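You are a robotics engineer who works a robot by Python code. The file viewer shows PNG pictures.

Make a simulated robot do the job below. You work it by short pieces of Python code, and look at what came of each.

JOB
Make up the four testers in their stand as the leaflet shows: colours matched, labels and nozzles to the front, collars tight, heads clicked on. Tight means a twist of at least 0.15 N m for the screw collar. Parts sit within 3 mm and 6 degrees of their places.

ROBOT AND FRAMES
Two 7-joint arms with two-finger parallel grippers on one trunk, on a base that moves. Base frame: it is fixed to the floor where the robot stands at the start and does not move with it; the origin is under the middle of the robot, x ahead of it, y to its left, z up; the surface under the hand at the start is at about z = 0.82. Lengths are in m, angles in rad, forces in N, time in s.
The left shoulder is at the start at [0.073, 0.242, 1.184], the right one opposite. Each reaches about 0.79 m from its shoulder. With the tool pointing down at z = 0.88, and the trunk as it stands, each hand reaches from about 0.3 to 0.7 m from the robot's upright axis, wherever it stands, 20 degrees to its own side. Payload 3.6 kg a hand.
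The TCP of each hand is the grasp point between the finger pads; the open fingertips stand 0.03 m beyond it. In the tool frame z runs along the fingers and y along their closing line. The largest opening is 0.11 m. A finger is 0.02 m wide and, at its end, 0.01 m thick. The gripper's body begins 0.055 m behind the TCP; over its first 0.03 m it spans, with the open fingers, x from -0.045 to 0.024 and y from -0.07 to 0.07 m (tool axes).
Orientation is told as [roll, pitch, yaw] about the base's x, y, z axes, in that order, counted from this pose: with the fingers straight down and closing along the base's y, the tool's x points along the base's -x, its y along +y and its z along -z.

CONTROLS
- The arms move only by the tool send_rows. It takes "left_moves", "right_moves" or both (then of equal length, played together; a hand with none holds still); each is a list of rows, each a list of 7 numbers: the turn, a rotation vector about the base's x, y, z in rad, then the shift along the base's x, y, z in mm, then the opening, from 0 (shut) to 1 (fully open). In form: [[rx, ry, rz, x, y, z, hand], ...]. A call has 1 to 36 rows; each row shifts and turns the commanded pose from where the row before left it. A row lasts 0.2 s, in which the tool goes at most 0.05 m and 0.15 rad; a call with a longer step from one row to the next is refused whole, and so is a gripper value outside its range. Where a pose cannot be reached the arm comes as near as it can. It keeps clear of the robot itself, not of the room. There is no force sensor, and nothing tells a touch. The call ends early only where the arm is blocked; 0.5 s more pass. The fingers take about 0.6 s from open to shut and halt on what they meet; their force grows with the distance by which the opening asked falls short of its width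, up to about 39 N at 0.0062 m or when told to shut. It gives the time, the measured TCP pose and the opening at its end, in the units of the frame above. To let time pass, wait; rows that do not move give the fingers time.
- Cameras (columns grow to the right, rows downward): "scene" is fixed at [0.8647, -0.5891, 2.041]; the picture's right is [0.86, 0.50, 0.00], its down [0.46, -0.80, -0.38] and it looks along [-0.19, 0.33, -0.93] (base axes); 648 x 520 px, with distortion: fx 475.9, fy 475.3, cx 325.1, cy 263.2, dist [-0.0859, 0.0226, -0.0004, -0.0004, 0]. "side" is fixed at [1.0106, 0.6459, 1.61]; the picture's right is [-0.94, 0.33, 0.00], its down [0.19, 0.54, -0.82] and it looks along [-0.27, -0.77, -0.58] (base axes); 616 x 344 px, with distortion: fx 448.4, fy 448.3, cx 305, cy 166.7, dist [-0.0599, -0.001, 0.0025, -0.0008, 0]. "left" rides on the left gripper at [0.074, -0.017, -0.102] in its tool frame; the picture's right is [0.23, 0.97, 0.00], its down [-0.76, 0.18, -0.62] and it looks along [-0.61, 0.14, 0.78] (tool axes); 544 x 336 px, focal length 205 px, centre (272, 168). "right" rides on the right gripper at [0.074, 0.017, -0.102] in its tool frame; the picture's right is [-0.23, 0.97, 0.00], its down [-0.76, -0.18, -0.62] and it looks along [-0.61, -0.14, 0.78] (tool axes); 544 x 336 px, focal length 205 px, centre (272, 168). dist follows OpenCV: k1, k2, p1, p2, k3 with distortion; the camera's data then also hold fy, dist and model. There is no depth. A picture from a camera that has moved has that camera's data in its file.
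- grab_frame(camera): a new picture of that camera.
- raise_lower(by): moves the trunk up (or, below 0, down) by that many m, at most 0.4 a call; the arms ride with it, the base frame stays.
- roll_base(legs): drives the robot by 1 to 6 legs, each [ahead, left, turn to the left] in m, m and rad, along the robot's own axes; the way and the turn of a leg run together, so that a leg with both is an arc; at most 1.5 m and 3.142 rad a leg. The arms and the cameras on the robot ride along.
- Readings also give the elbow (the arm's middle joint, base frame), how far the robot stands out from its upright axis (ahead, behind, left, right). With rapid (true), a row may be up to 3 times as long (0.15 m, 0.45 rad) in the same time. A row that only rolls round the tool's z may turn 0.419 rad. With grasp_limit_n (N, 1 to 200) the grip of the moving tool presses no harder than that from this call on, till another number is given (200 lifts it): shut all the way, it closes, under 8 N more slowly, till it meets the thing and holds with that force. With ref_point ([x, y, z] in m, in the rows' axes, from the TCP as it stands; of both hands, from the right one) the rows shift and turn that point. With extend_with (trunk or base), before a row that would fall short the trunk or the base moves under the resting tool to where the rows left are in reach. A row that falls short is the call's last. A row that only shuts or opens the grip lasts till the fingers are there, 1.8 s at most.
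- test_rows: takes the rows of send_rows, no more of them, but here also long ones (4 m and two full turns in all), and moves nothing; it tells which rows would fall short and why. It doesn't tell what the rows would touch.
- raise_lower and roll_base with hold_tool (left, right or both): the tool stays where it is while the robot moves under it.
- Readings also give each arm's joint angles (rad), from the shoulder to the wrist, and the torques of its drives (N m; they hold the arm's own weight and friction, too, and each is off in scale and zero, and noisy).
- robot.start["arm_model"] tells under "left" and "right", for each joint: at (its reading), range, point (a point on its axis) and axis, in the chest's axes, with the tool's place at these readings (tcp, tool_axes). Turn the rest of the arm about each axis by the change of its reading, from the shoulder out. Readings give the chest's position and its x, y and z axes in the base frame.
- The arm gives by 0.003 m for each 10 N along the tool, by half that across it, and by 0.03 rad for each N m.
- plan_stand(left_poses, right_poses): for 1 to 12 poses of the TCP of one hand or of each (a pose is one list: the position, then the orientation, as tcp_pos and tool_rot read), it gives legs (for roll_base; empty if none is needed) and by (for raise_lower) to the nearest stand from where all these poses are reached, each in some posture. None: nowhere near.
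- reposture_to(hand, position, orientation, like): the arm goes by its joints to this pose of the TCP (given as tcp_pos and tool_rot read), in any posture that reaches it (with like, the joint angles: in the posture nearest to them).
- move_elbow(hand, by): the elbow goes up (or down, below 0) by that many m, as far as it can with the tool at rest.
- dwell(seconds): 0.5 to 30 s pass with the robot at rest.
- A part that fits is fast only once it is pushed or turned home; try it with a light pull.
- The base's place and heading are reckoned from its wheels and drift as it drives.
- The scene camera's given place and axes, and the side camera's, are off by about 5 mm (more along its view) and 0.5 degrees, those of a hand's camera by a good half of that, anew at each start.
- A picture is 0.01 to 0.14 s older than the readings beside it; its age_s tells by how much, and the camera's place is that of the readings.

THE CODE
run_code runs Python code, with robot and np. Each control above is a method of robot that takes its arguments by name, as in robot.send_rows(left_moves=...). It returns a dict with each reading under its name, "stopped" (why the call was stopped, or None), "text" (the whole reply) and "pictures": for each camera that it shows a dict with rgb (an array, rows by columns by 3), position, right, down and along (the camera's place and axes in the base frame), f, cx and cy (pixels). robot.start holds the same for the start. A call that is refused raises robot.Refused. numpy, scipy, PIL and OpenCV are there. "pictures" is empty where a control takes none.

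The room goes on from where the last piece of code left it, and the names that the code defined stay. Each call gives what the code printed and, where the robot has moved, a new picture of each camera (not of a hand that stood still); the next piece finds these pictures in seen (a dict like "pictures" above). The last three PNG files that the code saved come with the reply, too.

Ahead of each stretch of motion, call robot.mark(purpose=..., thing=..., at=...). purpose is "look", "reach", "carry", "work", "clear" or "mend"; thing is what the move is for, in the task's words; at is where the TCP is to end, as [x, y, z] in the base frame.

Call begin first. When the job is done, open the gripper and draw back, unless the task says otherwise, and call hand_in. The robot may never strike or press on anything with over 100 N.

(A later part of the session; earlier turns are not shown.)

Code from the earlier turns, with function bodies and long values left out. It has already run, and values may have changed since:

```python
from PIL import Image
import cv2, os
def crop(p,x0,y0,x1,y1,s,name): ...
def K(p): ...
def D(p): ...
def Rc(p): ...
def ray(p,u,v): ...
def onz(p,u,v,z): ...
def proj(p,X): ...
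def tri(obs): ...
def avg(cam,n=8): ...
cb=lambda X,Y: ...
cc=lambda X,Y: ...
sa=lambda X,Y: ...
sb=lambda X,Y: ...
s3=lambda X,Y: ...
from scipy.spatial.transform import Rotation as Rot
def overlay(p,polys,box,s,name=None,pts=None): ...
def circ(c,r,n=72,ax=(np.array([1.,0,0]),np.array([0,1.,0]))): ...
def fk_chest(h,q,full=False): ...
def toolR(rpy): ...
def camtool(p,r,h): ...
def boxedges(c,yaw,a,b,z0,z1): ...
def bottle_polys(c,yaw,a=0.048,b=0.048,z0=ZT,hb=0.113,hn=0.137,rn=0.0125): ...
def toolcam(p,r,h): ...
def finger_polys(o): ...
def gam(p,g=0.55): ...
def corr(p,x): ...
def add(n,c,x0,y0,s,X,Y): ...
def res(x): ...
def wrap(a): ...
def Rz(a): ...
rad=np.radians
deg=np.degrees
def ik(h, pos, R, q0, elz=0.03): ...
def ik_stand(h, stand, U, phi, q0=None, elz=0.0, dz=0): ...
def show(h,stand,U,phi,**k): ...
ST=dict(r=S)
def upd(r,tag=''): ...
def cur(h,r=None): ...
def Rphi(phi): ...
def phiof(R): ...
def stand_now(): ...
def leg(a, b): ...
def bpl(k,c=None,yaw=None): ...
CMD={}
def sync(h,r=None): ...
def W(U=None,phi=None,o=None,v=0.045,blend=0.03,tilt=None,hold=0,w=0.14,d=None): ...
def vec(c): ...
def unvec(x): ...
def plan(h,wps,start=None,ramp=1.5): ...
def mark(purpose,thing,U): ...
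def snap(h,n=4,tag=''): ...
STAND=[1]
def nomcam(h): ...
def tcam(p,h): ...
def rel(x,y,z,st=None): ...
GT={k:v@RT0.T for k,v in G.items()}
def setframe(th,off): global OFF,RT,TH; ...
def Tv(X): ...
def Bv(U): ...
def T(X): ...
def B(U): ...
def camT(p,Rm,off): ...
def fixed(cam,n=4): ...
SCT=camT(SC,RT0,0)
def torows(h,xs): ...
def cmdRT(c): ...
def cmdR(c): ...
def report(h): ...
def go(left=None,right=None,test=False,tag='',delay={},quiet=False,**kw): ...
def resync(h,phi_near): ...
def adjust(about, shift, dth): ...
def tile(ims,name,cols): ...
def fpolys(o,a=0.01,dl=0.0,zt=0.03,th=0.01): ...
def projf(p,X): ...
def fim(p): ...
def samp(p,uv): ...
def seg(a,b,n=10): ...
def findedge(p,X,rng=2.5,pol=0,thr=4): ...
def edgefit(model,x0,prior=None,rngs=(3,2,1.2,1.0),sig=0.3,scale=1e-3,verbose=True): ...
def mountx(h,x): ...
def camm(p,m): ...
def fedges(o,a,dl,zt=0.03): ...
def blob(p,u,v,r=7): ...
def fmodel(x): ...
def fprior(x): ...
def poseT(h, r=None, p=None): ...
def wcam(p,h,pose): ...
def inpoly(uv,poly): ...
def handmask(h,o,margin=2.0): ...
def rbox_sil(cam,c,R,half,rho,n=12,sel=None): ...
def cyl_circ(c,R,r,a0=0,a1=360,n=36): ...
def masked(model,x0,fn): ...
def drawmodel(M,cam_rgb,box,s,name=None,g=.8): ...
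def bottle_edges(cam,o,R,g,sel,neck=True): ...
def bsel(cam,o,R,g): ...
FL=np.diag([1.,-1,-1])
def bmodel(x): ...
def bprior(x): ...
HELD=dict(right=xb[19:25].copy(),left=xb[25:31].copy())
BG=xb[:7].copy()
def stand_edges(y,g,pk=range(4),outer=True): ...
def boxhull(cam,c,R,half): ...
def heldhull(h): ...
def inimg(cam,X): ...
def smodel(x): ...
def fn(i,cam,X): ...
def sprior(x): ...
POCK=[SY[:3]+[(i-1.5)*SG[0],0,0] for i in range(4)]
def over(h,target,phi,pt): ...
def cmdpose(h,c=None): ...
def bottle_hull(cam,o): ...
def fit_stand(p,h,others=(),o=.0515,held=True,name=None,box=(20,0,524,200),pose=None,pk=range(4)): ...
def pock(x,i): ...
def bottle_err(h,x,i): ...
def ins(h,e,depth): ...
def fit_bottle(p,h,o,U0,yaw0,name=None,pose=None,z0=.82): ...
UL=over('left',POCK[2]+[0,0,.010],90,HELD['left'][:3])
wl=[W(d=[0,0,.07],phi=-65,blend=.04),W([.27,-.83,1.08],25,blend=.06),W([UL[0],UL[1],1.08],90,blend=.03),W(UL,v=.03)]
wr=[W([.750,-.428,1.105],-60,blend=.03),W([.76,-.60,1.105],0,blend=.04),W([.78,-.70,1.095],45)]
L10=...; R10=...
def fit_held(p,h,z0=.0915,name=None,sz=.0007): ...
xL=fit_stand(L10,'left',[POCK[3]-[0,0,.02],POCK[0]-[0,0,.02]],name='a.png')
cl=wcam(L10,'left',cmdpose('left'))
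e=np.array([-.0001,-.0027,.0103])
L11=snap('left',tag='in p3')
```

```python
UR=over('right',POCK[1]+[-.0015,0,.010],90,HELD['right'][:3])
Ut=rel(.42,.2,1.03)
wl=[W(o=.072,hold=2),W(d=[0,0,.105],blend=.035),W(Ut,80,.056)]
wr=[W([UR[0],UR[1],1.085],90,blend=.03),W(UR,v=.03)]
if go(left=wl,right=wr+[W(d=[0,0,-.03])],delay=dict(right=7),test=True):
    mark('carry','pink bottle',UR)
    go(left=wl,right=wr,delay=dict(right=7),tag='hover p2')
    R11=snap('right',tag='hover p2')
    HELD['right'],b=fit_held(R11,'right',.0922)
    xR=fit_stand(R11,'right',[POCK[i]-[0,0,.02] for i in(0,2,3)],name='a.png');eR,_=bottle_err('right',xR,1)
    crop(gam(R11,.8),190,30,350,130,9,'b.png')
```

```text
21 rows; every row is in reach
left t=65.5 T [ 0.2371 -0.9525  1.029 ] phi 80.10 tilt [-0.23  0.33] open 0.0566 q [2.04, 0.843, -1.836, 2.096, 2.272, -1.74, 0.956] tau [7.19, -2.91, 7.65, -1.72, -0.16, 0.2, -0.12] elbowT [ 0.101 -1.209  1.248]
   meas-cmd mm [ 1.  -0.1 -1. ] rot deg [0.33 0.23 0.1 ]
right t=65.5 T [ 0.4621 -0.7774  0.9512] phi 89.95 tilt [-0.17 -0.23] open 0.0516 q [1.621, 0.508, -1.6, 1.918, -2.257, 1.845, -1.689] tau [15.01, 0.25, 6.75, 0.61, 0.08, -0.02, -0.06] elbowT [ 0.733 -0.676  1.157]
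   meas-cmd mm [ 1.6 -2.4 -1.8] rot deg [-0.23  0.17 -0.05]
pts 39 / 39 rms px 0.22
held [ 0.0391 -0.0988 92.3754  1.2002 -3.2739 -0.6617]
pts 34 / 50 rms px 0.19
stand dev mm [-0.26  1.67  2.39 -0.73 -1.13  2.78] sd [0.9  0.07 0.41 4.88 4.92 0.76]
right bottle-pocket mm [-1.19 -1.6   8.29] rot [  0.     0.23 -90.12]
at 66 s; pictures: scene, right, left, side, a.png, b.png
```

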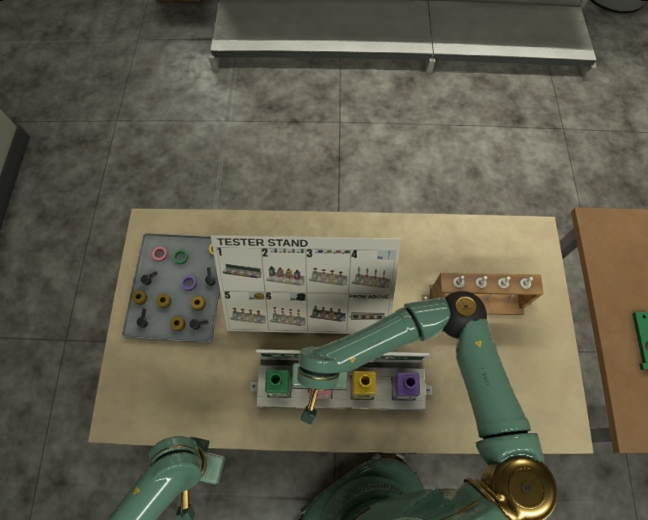

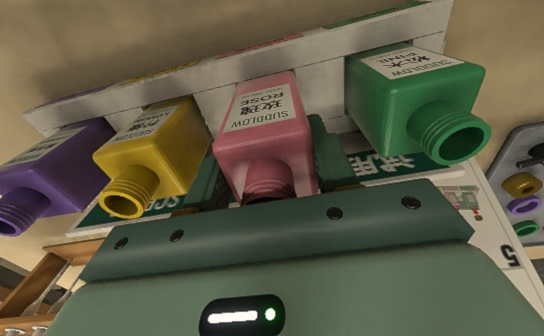

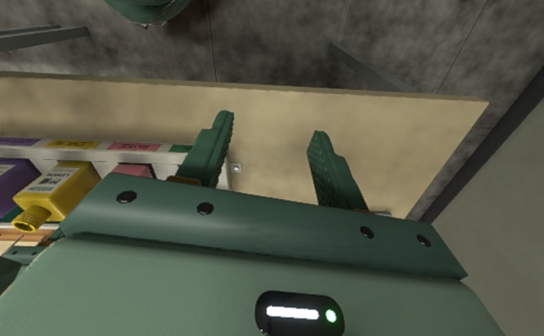

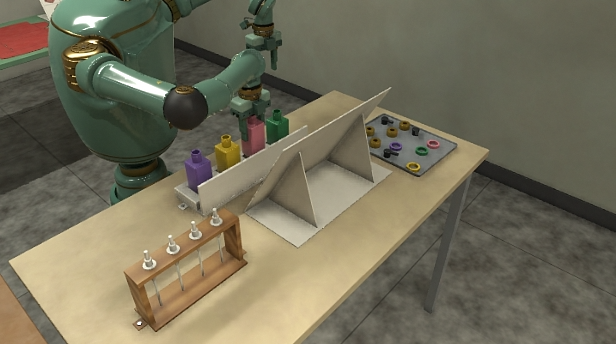

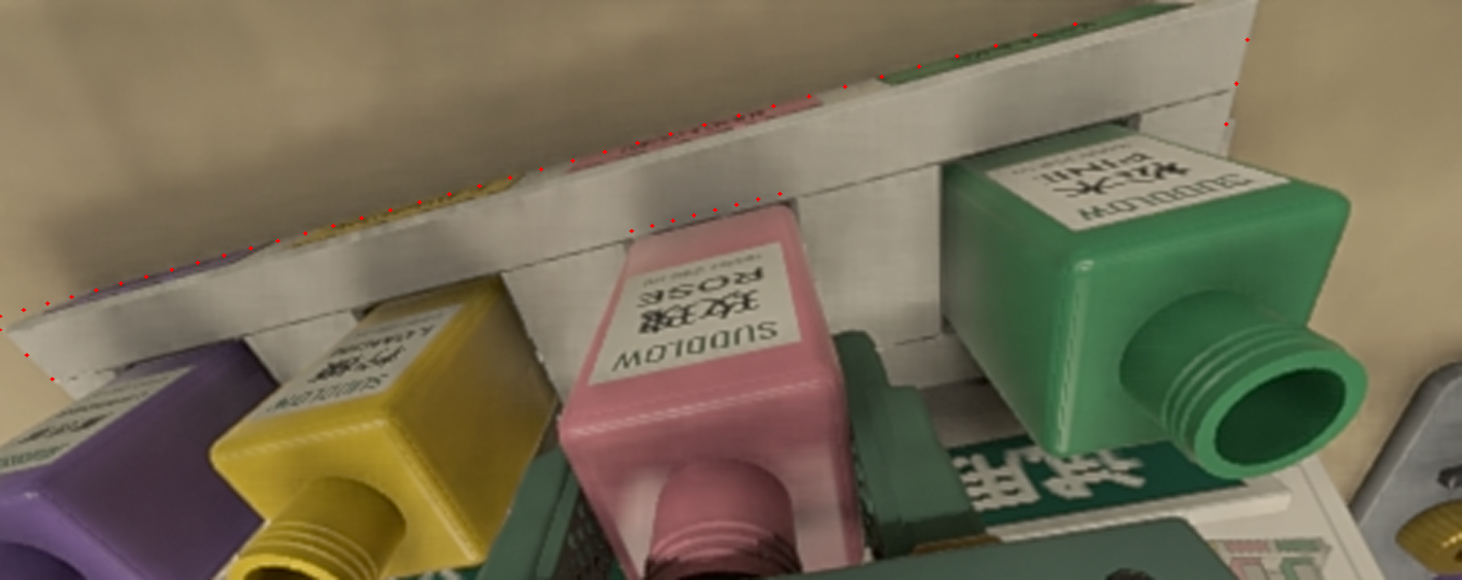

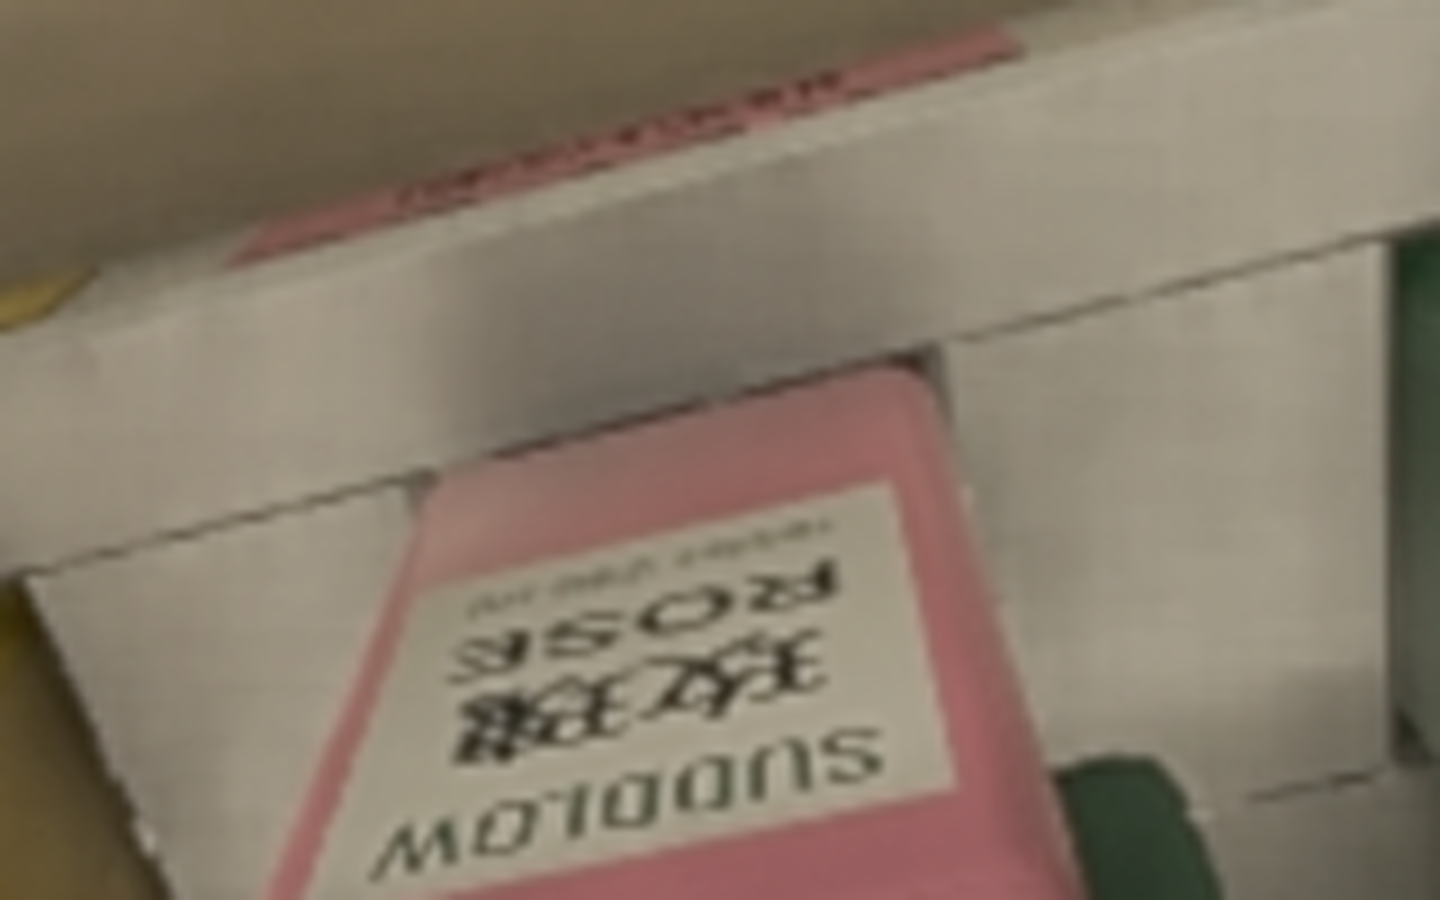

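```python
cr=wcam(R11,'right',cmdpose('right'))
for z in(.851,.852):
    print([onz(cr,190+u/9,30+v/9,z) for u,v in((24,573),(405,480),(950,344),(1383,237))],[onz(cr,20+u/2.9,v/2.9,z) for u,v in((56,384),(1232,91))])
t,R=cmdpose('right');print(t+R@HELD['right'][:3])
```

```text
[array([ 0.534 , -0.7976,  0.851 ]), array([ 0.4902, -0.7976,  0.851 ]), array([ 0.4319, -0.7978,  0.851 ]), array([ 0.389 , -0.7979,  0.851 ])] [array([ 0.7198, -0.7964,  0.851 ]), array([ 0.3073, -0.798 ,  0.851 ])]
[array([ 0.5335, -0.7978,  0.852 ]), array([ 0.49  , -0.7978,  0.852 ]), array([ 0.432 , -0.7981,  0.852 ]), array([ 0.3893, -0.7981,  0.852 ])] [array([ 0.7185, -0.7966,  0.852 ]), array([ 0.308 , -0.7983,  0.852 ])]
[ 0.4606 -0.7751  0.8606]
at 66 s; pictures: none, as the robot has not moved
```

```python
e=np.array([-.0004,-.0039,.0088])
mark('carry','pink bottle',CMD['right']['U']-[0,0,.03])
go(right=ins('right',e,.0205),tag='insert pink')
R12=snap('right',tag='in p2');crop(gam(R12,.8),20,0,524,200,2.9,'a.png')
```

```text
right t=67.0 T [ 0.4622 -0.7712  0.9239] phi 89.95 tilt [-0.23 -0.34] open 0.0516 q [1.573, 0.511, -1.628, 1.888, -2.285, 1.789, -1.691] tau [14.38, 0.23, 6.43, 0.11, -0.11, 0.02, -0.08] elbowT [ 0.737 -0.678  1.141]
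   meas-cmd mm [ 1.3 -0.1  0.2] rot deg [-0.34  0.23 -0.05]
at 67 s; pictures: scene, right, side, a.png
```

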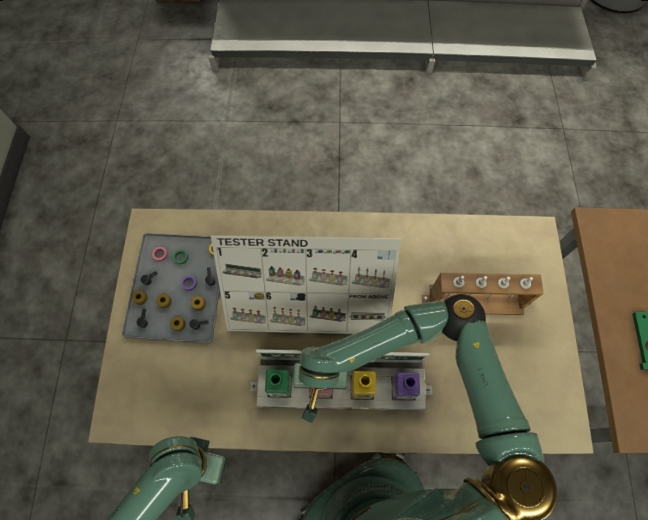

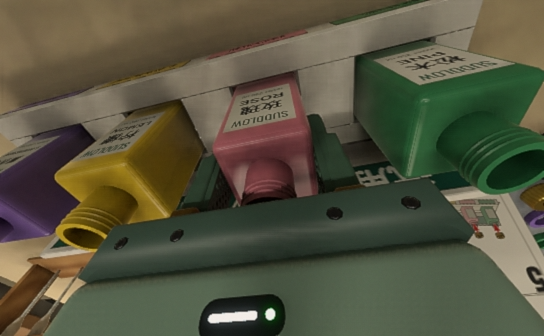

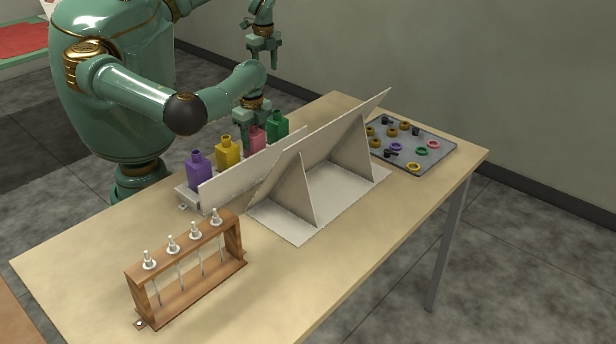

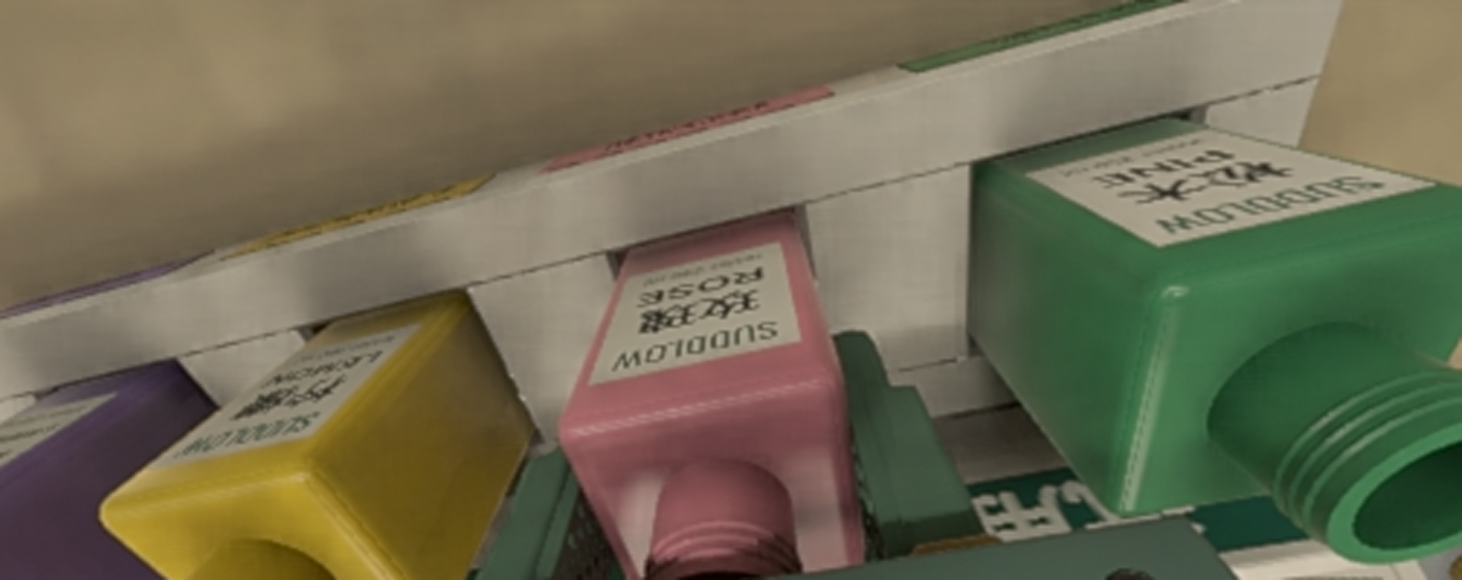

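```python
Uk=rel(.37,-.22,1.04)
wr=[W(o=.072,hold=2),W(d=[0,0,.11],blend=.035),W(Uk,90,.04)]
mark('clear','pink bottle',Uk);go(right=wr,tag='release pink')
R13=snap('right',tag='park')
Qst=(0.24,-1.175,45)
qL=np.array(ST['r']['left_joint angles'])
for k in('ring_green','ring_pink','ring_yellow','ring_purple'): show('left',Qst,np.r_[GT[k][:2],.856],0,q0=qL,elz=-.06)
for i in(0,3): show('left',Qst,np.r_[POCK[i][:2],1.01],0,q0=qL,elz=0)
crop(fixed('scene'),245,345,440,420,7.5,'a.png')
```

```text
right t=69.5 T [ 0.6078 -0.7474  1.0404] phi 90.24 tilt [-0.06  0.11] open 0.0397 q [1.826, 1.011, -1.529, 2.292, -2.101, 2.0, -1.899] tau [11.23, -1.12, 5.38, -1.28, 0.0, 0.09, -0.12] elbowT [ 0.89  -0.683  1.209]
   meas-cmd mm [0.6 2.1 0.4] rot deg [0.11 0.06 0.24]
left [ 0.0633 -0.4299  0.856 ] 0 err 0.0 q [ 0.94  1.35 -1.07  1.09  2.   -1.51 -0.65] elbow [-0.038 -0.688  1.131]
left [ 0.003 -0.422  0.856] 0 err 0.0 q [ 0.82  1.38 -0.95  0.94  2.05 -1.5  -0.84] elbow [-0.048 -0.694  1.132]
left [ 0.1603 -0.4032  0.856 ] 0 err 0.0 q [ 1.36  1.11 -1.5   0.88  2.05 -1.52 -0.58] elbow [ 0.043 -0.654  1.128]
left [ 0.0968 -0.5058  0.856 ] 0 err 0.0 q [ 0.05  1.42 -0.18  1.56  1.87 -1.54 -0.32] elbow [-0.081 -0.719  1.129]
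left [ 0.3614 -0.775   1.01  ] 0 err 0.0 q [ 1.73  0.92 -1.52  2.3   2.25 -1.96  1.23] elbow [ 0.106 -0.64   1.188]
left [ 0.6634 -0.775   1.01  ] 0 err 0.0 q [ 1.72 -0.07 -1.52  0.84  2.19 -1.97  0.77] elbow [ 0.374 -0.769  1.188]
at 70 s; pictures: scene, right, side, a.png
```

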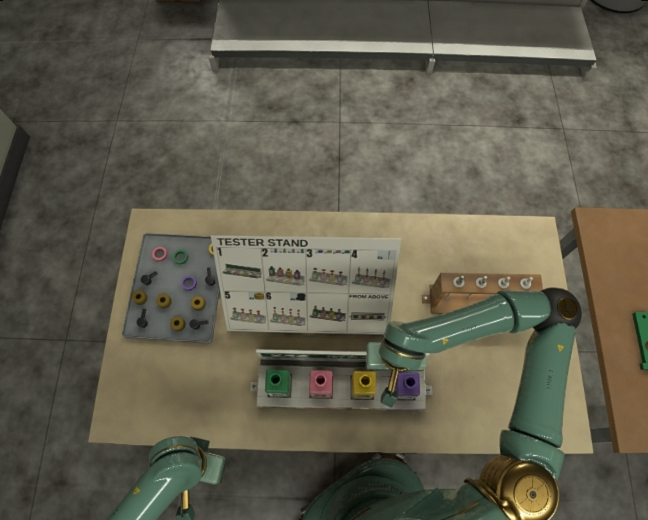

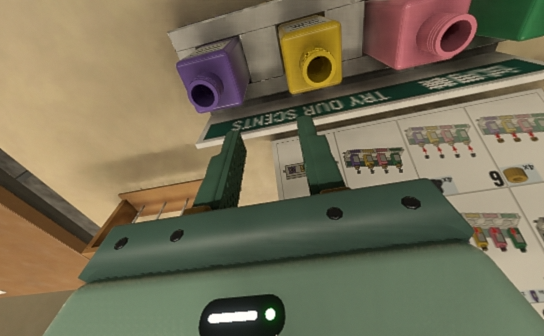

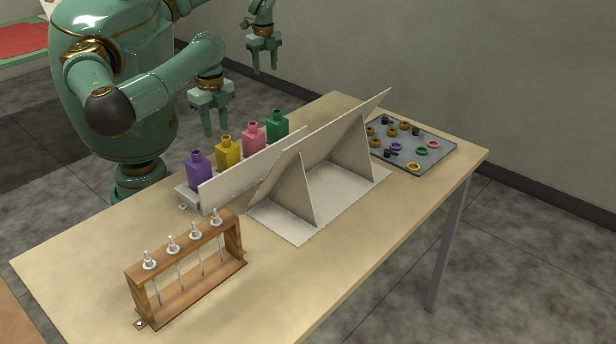

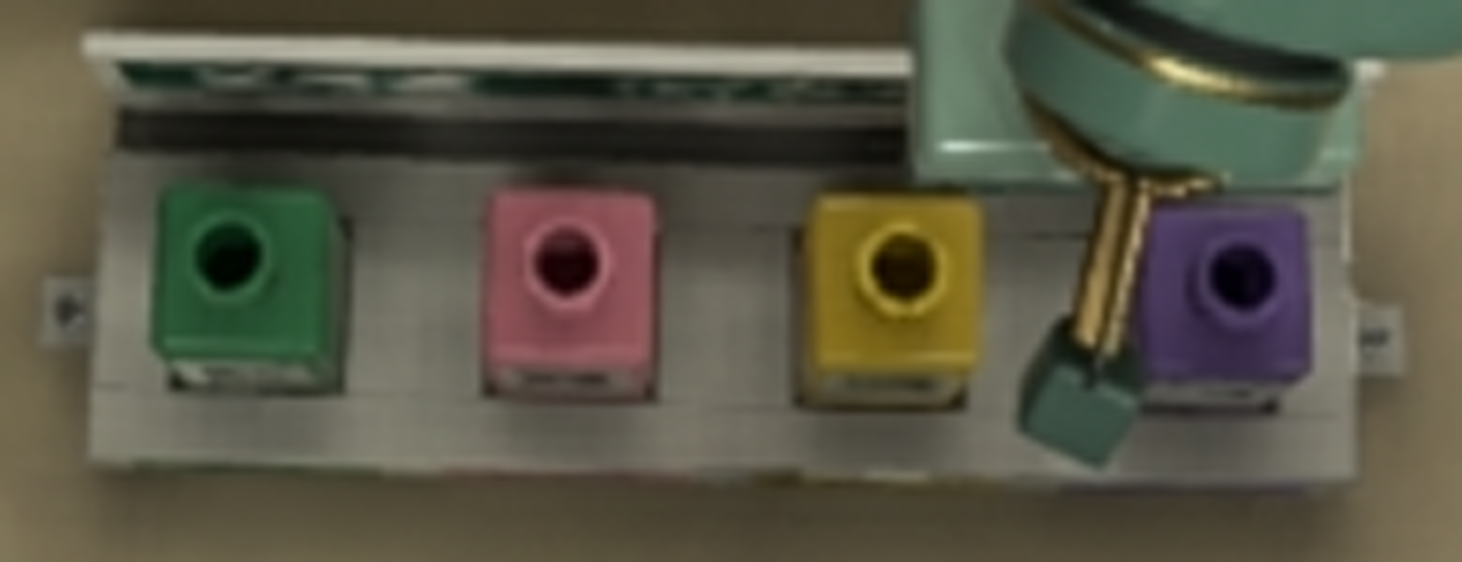

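```python
def rect(c,O,e1,e2,n1,n2,res):
    a,b=np.meshgrid(np.arange(n1)*res,np.arange(n2)*res);X=O+a[...,None]*e1+b[...,None]*e2
    uv=projf(c,X.reshape(-1,3)).reshape(n2,n1,2).astype(np.float32)-.5
    return cv2.remap(c['rgb'],uv[...,0],uv[...,1],cv2.INTER_CUBIC)
O=np.array([.2116,-.4825,1.084]);e2=np.array([0,-.6318+.4825,.822-1.084]);L_=np.linalg.norm(e2);e2/=L_
Image.fromarray(rect(wcam(R13,'right',cmdpose('right')),O+e2*.13,np.array([1.,0,0]),e2,1410,600,.0003)).save('a.png')
Image.fromarray(rect(SCT,O,np.array([1.,0,0]),e2,1410,1010,.0003)).save('b.png')
```

```text
at 70 s; pictures: a.png, b.png
```

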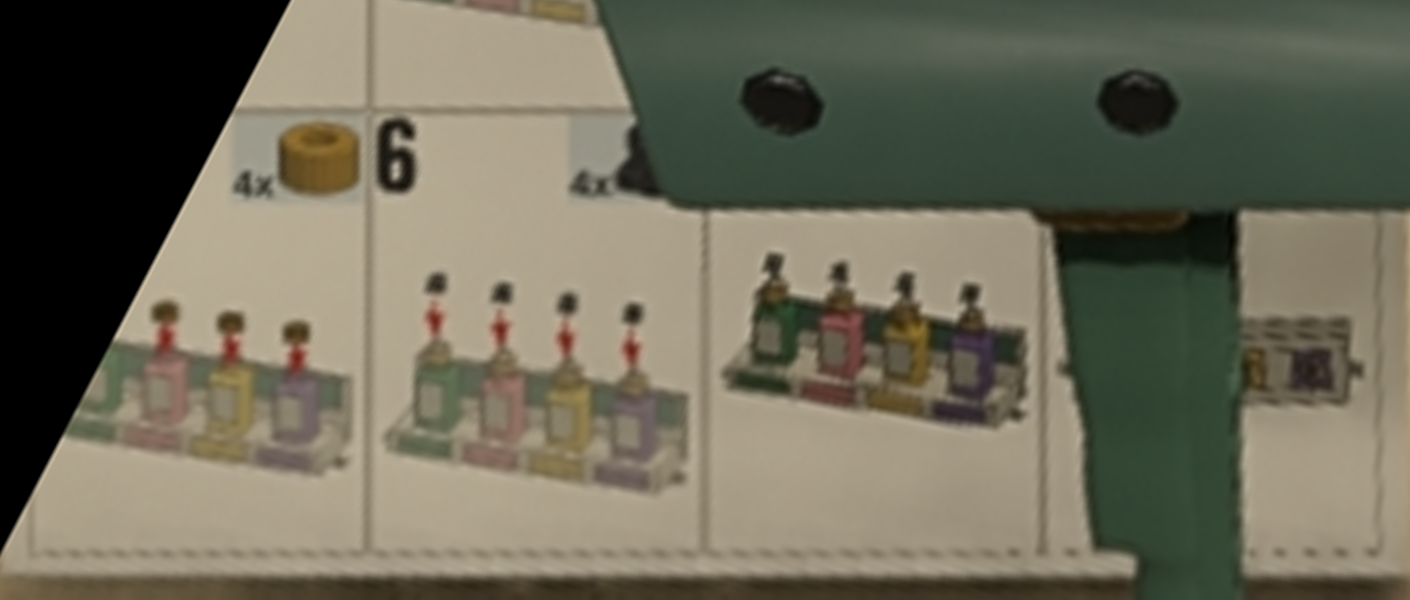

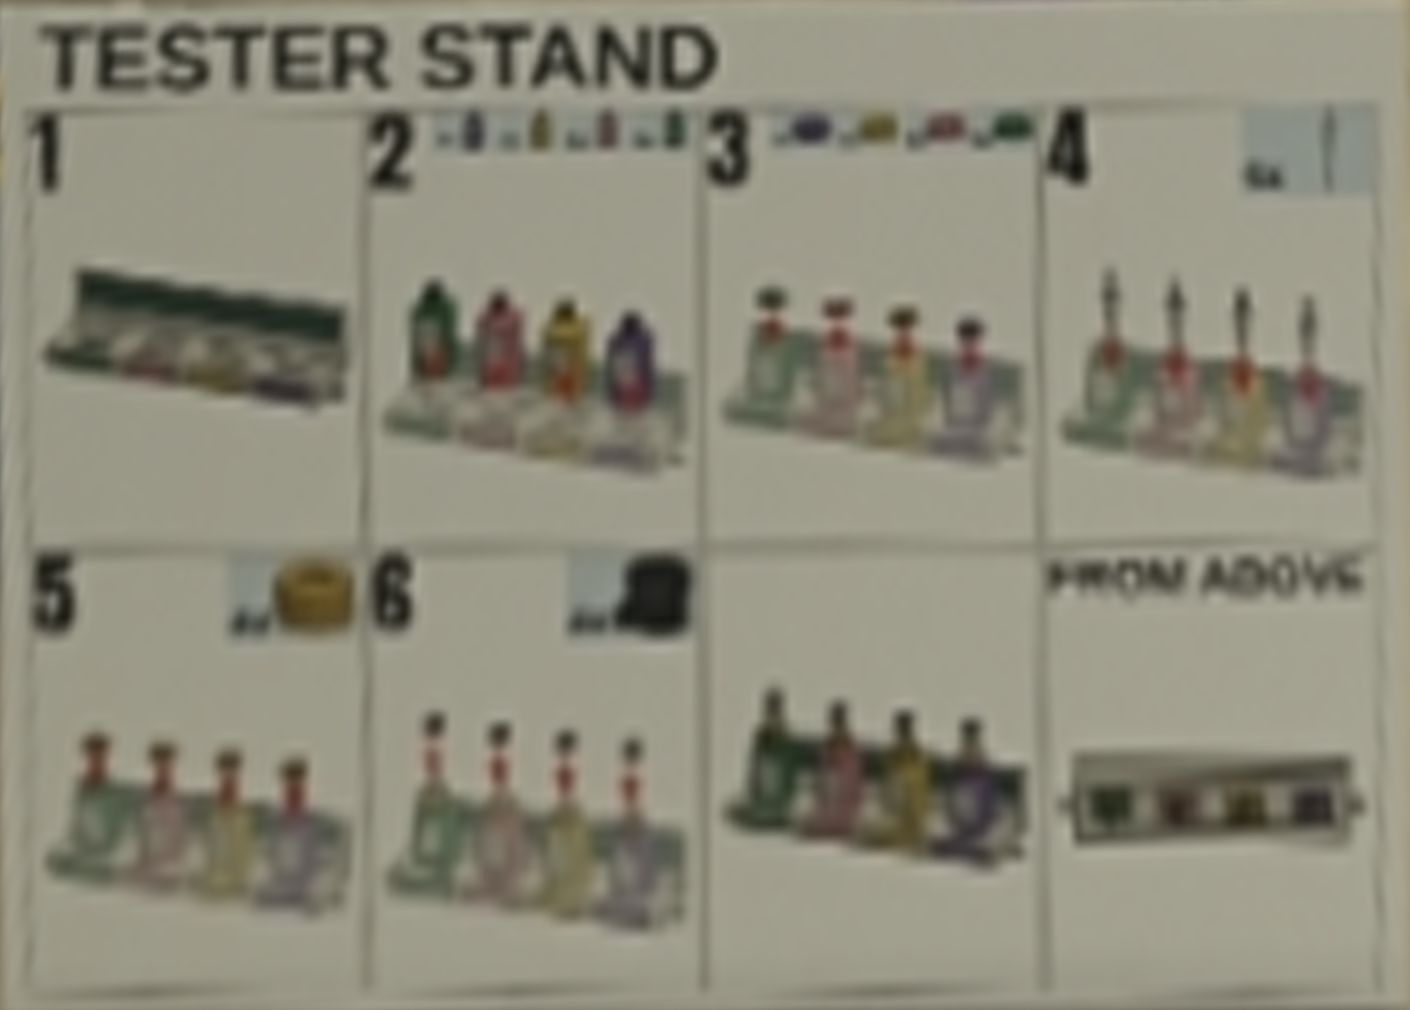

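```python
def drive(st,purpose,thing,h='left'):
    s0=stand_now();relc={k:(Rz(-rad(s0[2]))@(CMD[k]['U']-[s0[0],s0[1],0]),CMD[k]['phi']-s0[2]) for k in CMD}
    mark(purpose,thing,rel(*relc[h][0],st=st))
    r=upd(robot.roll_base(legs=[leg(s0,st)]),'drive');STAND[0]+=1
    s1=stand_now();print(r['time'],np.round(s1,4))
    for k in CMD:
        resync(k,relc[k][1]+s1[2]);report(k)
        CMD[k]['U'][2]=relc[k][0][2]
    return r
drive(Qst,'reach','colour rings')
L14=snap('left',tag='at Q');R14=snap('right',tag='at Q')
```

```text
73.4 [ 0.2402 -1.1777 45.8354]
left t=73.4 T [ 0.3951 -0.7378  1.0285] phi 0.17 tilt [0.29 0.4 ] open 0.0566 q [2.037, 0.841, -1.836, 2.096, 2.269, -1.737, 0.955] tau [7.48, -2.33, 7.56, -1.42, -0.18, 0.2, -0.09] elbowT [ 0.12  -0.648  1.249]
right t=73.4 T [ 0.6608 -1.0666  1.0405] phi 10.20 tilt [ 0.07 -0.05] open 0.0397 q [1.826, 1.011, -1.531, 2.292, -2.103, 2.0, -1.899] tau [10.42, -1.04, 5.56, -1.07, 0.08, -0.04, -0.08] elbowT [ 0.774 -1.331  1.208]
at 73 s; pictures: scene, right, left, side
```

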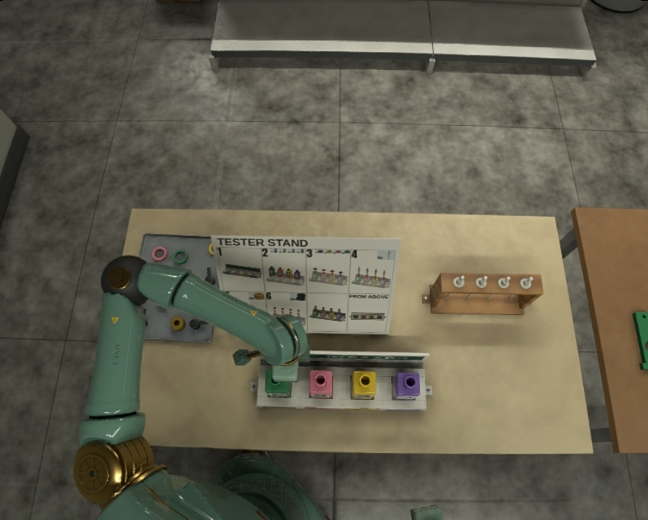

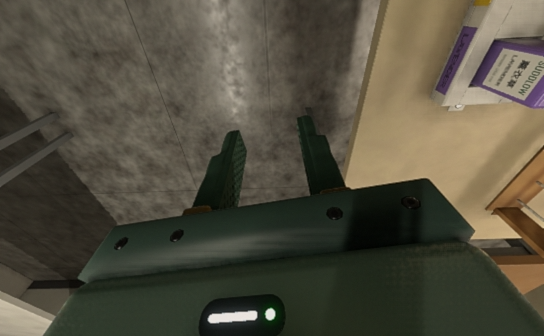

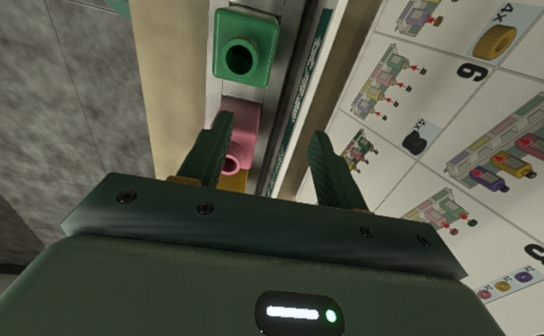

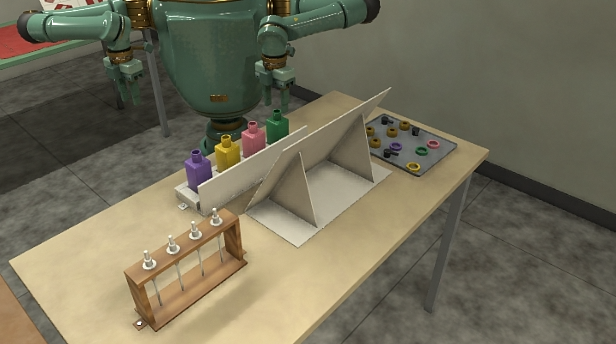

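```python
I3=np.eye(3);ZN=0.9655
def fit_circles(c,X0,radii,mask=None,zs=.002,pols=None,arcs=None,rngs=(4,3,2,1.2,1),verbose=False):
    X0=np.array(X0,float)
    def model(x): return [(c,cyl_circ(x[:3],I3,r,*(arcs[i] if arcs else (0,350))),*([pols[i]] if pols else [])) for i,r in enumerate(radii)]
    m=masked(model,X0,lambda i,cam,X:inimg(cam,X)&(mask(projf(cam,X)) if mask else True))
    x,s=edgefit(m,X0,lambda x:np.r_[(x[2]-X0[2])/zs],rngs=rngs,verbose=verbose);return x,m(x)
SC3=fixed('scene',8);NECK=[]
for i in range(4):
    x,M=fit_circles(SC3,np.r_[POCK[i][:2],ZN],[.0097],zs=1e-5,rngs=(1.5,1,1));NECK.append(x);print(i,x,(x-POCK[i])[:2]*1000)
cl=wcam(L14,'left',cmdpose('left'));cr=wcam(R14,'right',cmdpose('right'))
g=onz(cl,239.3,59.5,ZN);xg,M=fit_circles(cl,g,BG[5:7],verbose=True);print('green neck',xg,xg-NECK[0])
drawmodel(M,L14['rgb'],(195,0,345,200),5,'a.png')
crop(R14,420,0,544,125,8,'b.png')
print('screw',onz(cr,456,108.5,.8245),GT['standscrewR'])
```

```text
0 [ 0.3606 -0.7735  0.9655] [-0.8676  1.4545]
1 [ 0.4617 -0.7752  0.9655] [-0.3281 -0.227 ]
2 [ 0.5614 -0.7748  0.9655] [-1.3195  0.174 ]
3 [ 0.6617 -0.7758  0.9655] [-1.7156 -0.8311]
pts 66 / 72 rms px 0.17
green neck [ 0.3608 -0.7707  0.9659] [0.0002 0.0028 0.0004]
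screw [ 0.7319 -0.7727  0.8245] [ 0.7297 -0.7746  0.8243]
at 73 s; pictures: a.png, b.png
```

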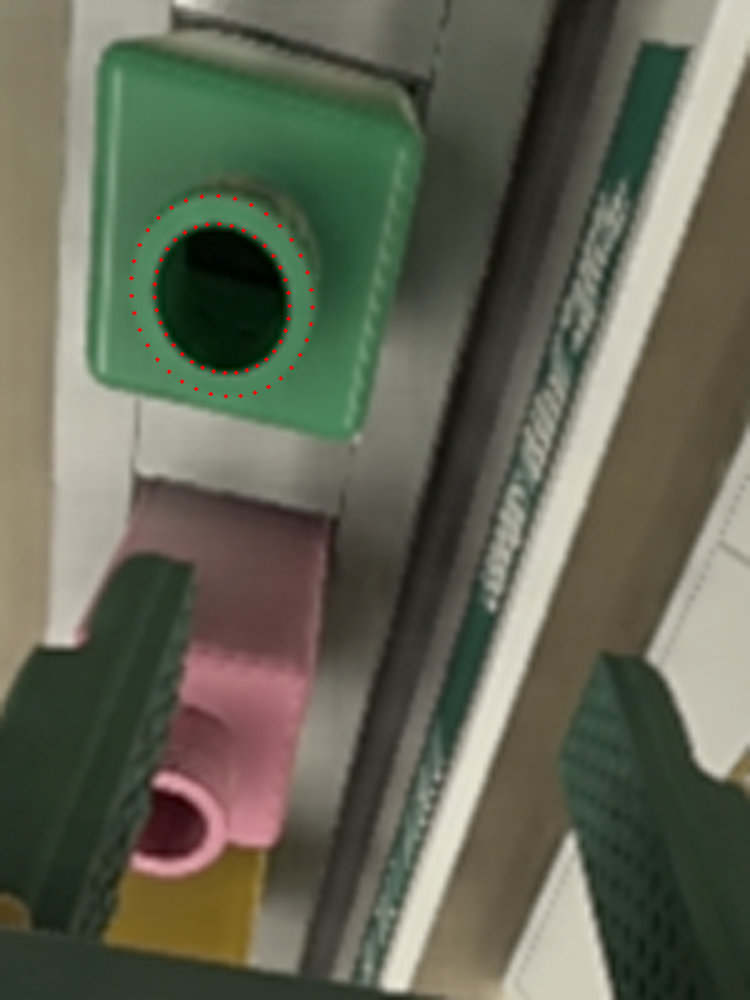

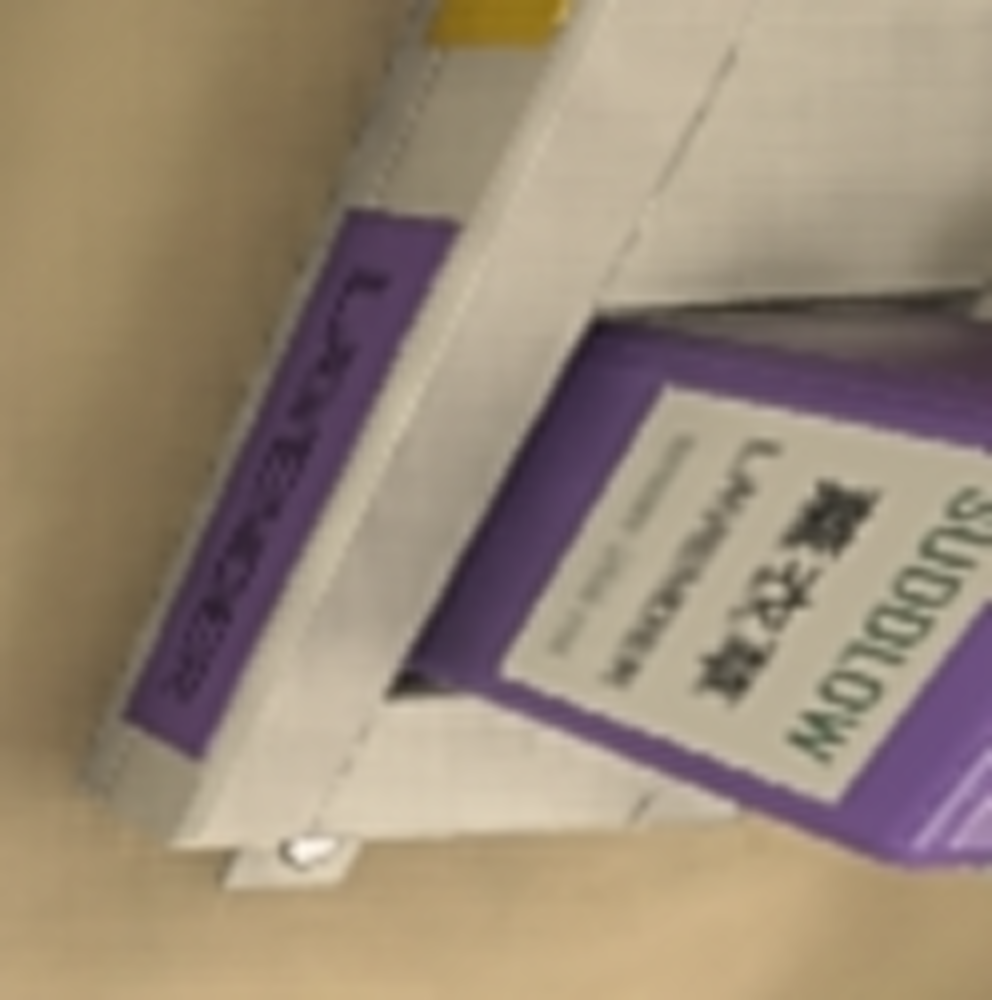

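```python
adjust([.36,-.773,0],[-.0005,-.0025,0],0)
Ur=np.r_[GT['ring_green'][:2],.886]
wl=[W([.11,-.68,1.0],0,.054,blend=.08),W(Ur+[0,-.03,.03],blend=.03),W(Ur,v=.03)]
if go(left=wl+[W(d=[0,0,-.03])],test=True):
    mark('reach','green ring',Ur-[0,0,.03]);go(left=wl,tag='hover green ring')
    L15=snap('left',tag='hover green ring');crop(gam(L15,.8),0,0,544,240,2.7,'a.png');crop(gam(L15,.8),200,50,400,200,7,'b.png')
```

```text
15 rows; every row is in reach
left t=76.8 T [ 0.0625 -0.4322  0.8871] phi 0.23 tilt [0.23 0.17] open 0.054 q [1.836, 1.363, -2.14, 1.112, 2.203, -1.389, -0.707] tau [5.3, -3.08, 5.97, -1.92, -0.24, 0.26, -0.05] elbowT [-0.034 -0.685  1.178]
   meas-cmd mm [-0.8 -2.4  1.1] rot deg [ 0.17 -0.23  0.23]
at 77 s; pictures: scene, left, side, a.png, b.png
```

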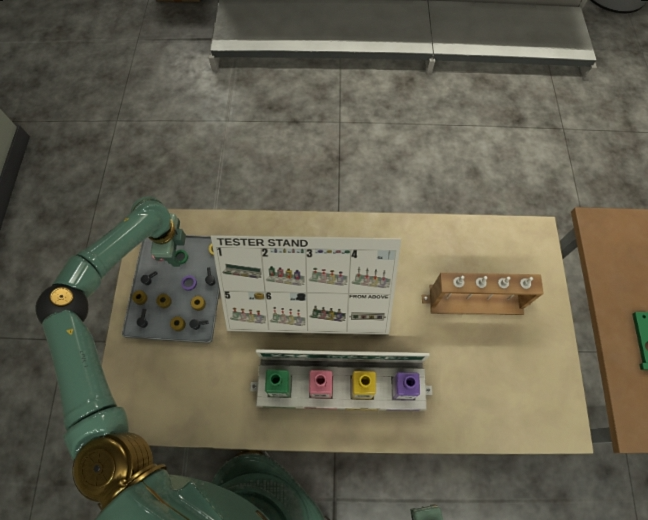

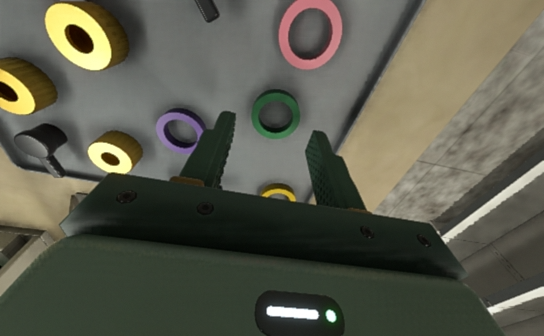

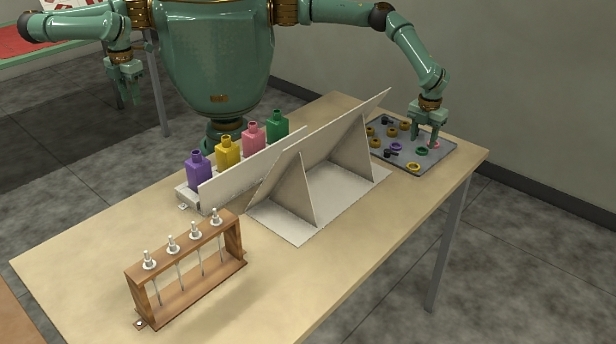

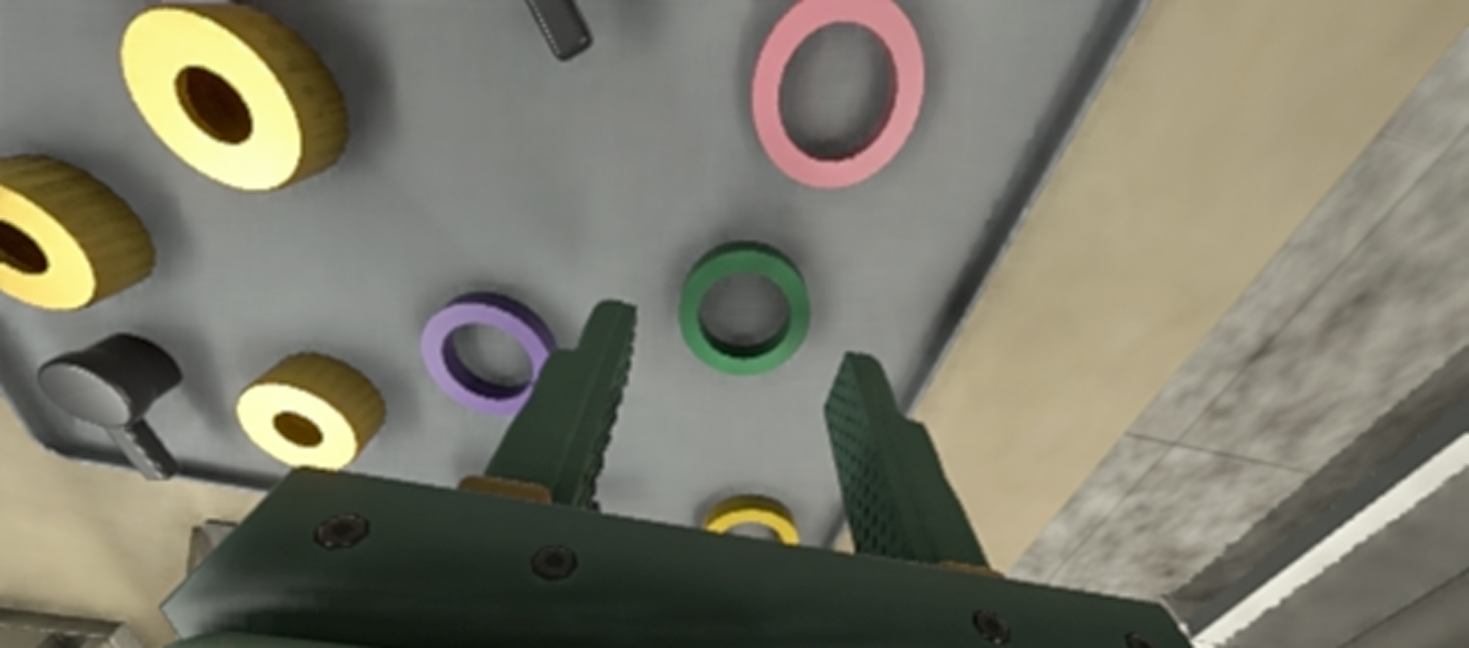

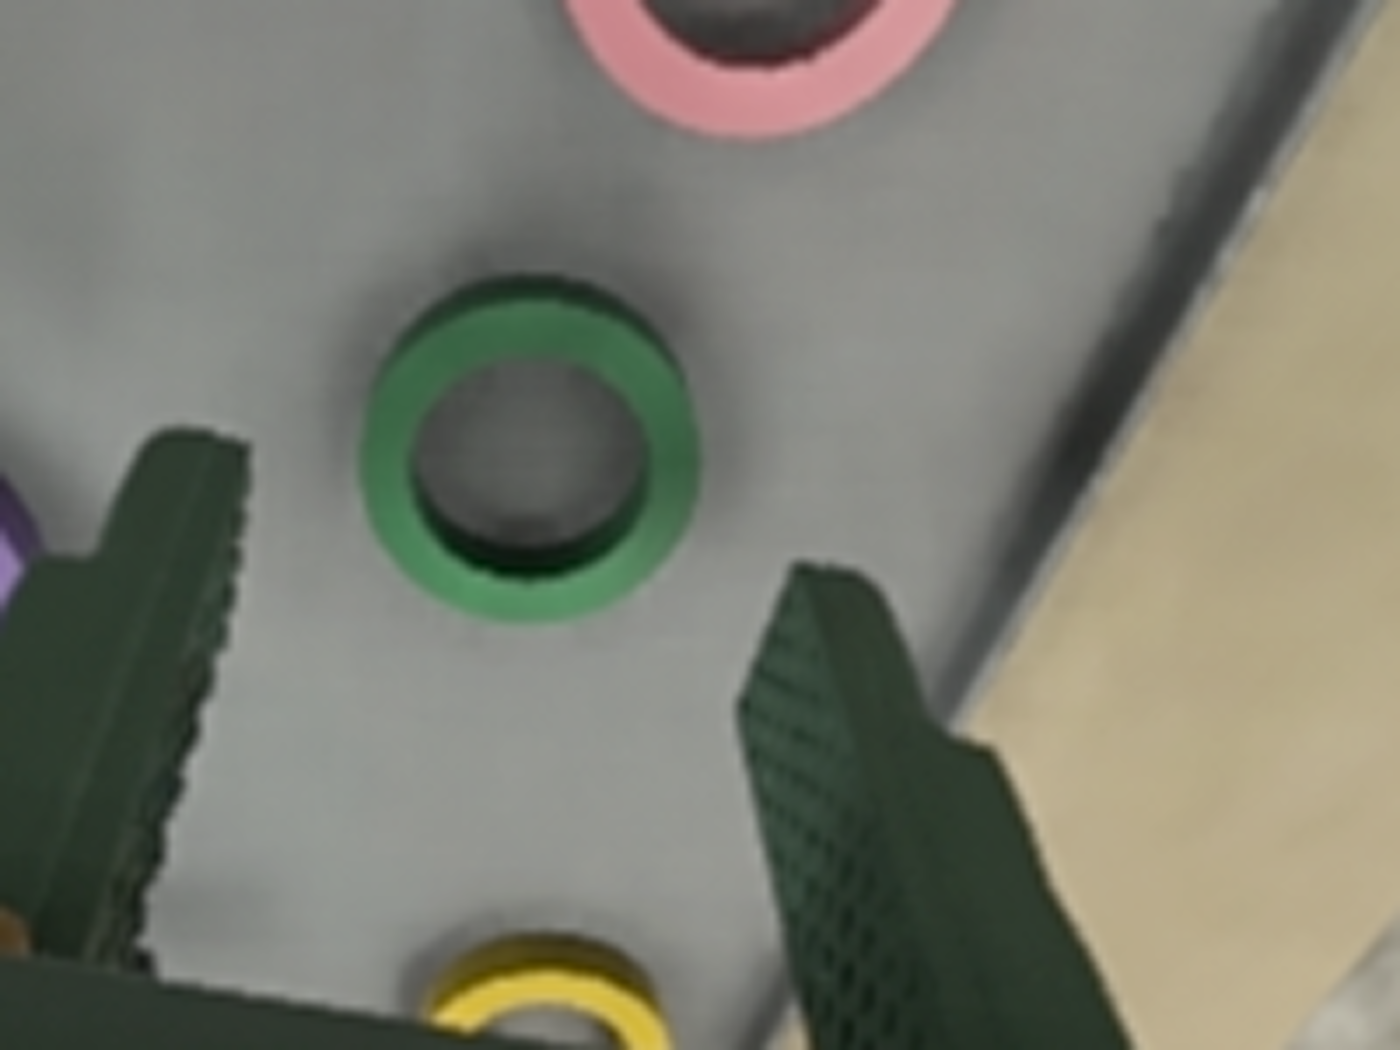

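```python
def facing(c,X): 
    d=c['position']-X;return deg(np.arctan2(d[1],d[0]))
def tube_edges(c,top,ri,ro,hh,a,inner_bottom=True,R=I3):
    E=[cyl_circ(top,R,ri,0,350),cyl_circ(top,R,ro,0,350),cyl_circ(top-R[:,2]*hh,R,ro,a-55,a+55,12)]
    if inner_bottom: E.append(cyl_circ(top-R[:,2]*hh,R,ri,a+130,a+230,10))
    return E
cl=wcam(L15,'left',cmdpose('left'));hmk=handmask('left',.054)
items=dict(ring_green=(275.7,115.6),ring_pink=(310,33),ring_purple=(181,131),collar_a=(79,38),collar_b=(110,158.5))
X0={k:onz(cl,*uv,GT[k][2]) for k,uv in items.items()}
for k in X0: print(k,X0[k],(X0[k]-GT[k])*1000)
ks=list(items);ang={k:facing(cl,X0[k]) for k in ks}
def model(x):
    out=[]
    for i,k in enumerate(ks):
        xy=x[8+2*i:10+2*i]
        if k.startswith('ring'): E=tube_edges(cl,np.r_[xy,x[0]+x[1]],x[2],x[3],x[1],ang[k],k!='ring_pink');E=E if k!='ring_pink' else E[:2]
        else: E=tube_edges(cl,np.r_[xy,x[0]+x[4]],x[5],x[6],x[4],ang[k],False)
        out+=[(cl,e) for e in E]
    return out
x0=np.r_[.825,.008,.0137,.0195,.018,.0075,.0185,0,np.concatenate([X0[k][:2] for k in ks])]
def pri(x):
    Pm=x[8:].reshape(-1,2);Pg=np.array([GT[k][:2] for k in ks]);a=Pm-Pm.mean(0);b=(Pg-Pg.mean(0))@Rz(x[7])[:2,:2].T
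    return ((a-b)/.0006).ravel()
m=masked(model,x0,lambda i,cam,X:inimg(cam,X)&hmk(projf(cam,X)))
xt,st_=edgefit(m,x0,pri,rngs=(2.5,2,1.2,1));print(xt[:8]*1000,'\n',st_[:8]*1000);print(xt[8:].reshape(-1,2),(xt[8:].reshape(-1,2)-[GT[k][:2] for k in ks])*1000)
drawmodel(m(xt),L15['rgb'],(30,0,360,190),4.4,'a.png');
```

```text
ring_green [ 0.0594 -0.4283  0.8331] [-3.9131  1.594   0.    ]
ring_pink [ 0.001  -0.4204  0.8331] [-2.0537  1.5533  0.    ]
ring_purple [ 0.0908 -0.5023  0.8331] [-6.0408  3.531   0.    ]
collar_a [ 0.0343 -0.5559  0.8422] [-1.9431  3.545   0.    ]
collar_b [ 0.1267 -0.5603  0.8422] [-3.347  3.682  0.   ]
pts 362 / 364 rms px 0.16
[820.2375   9.2409  14.1719  20.2175  20.4243   7.4449  17.3361  -2.3368] 
 [0.6004 0.1344 0.0563 0.0796 0.1415 0.0393 0.0693 3.5719]
[[ 0.0628 -0.4274]
 [ 0.0025 -0.4192]
 [ 0.0967 -0.5039]
 [ 0.0356 -0.557 ]
 [ 0.129  -0.5613]] [[-0.5068  2.5225]
 [-0.514   2.7392]
 [-0.0653  1.9539]
 [-0.7117  2.4824]
 [-1.0593  2.6629]]
at 77 s; pictures: a.png
```

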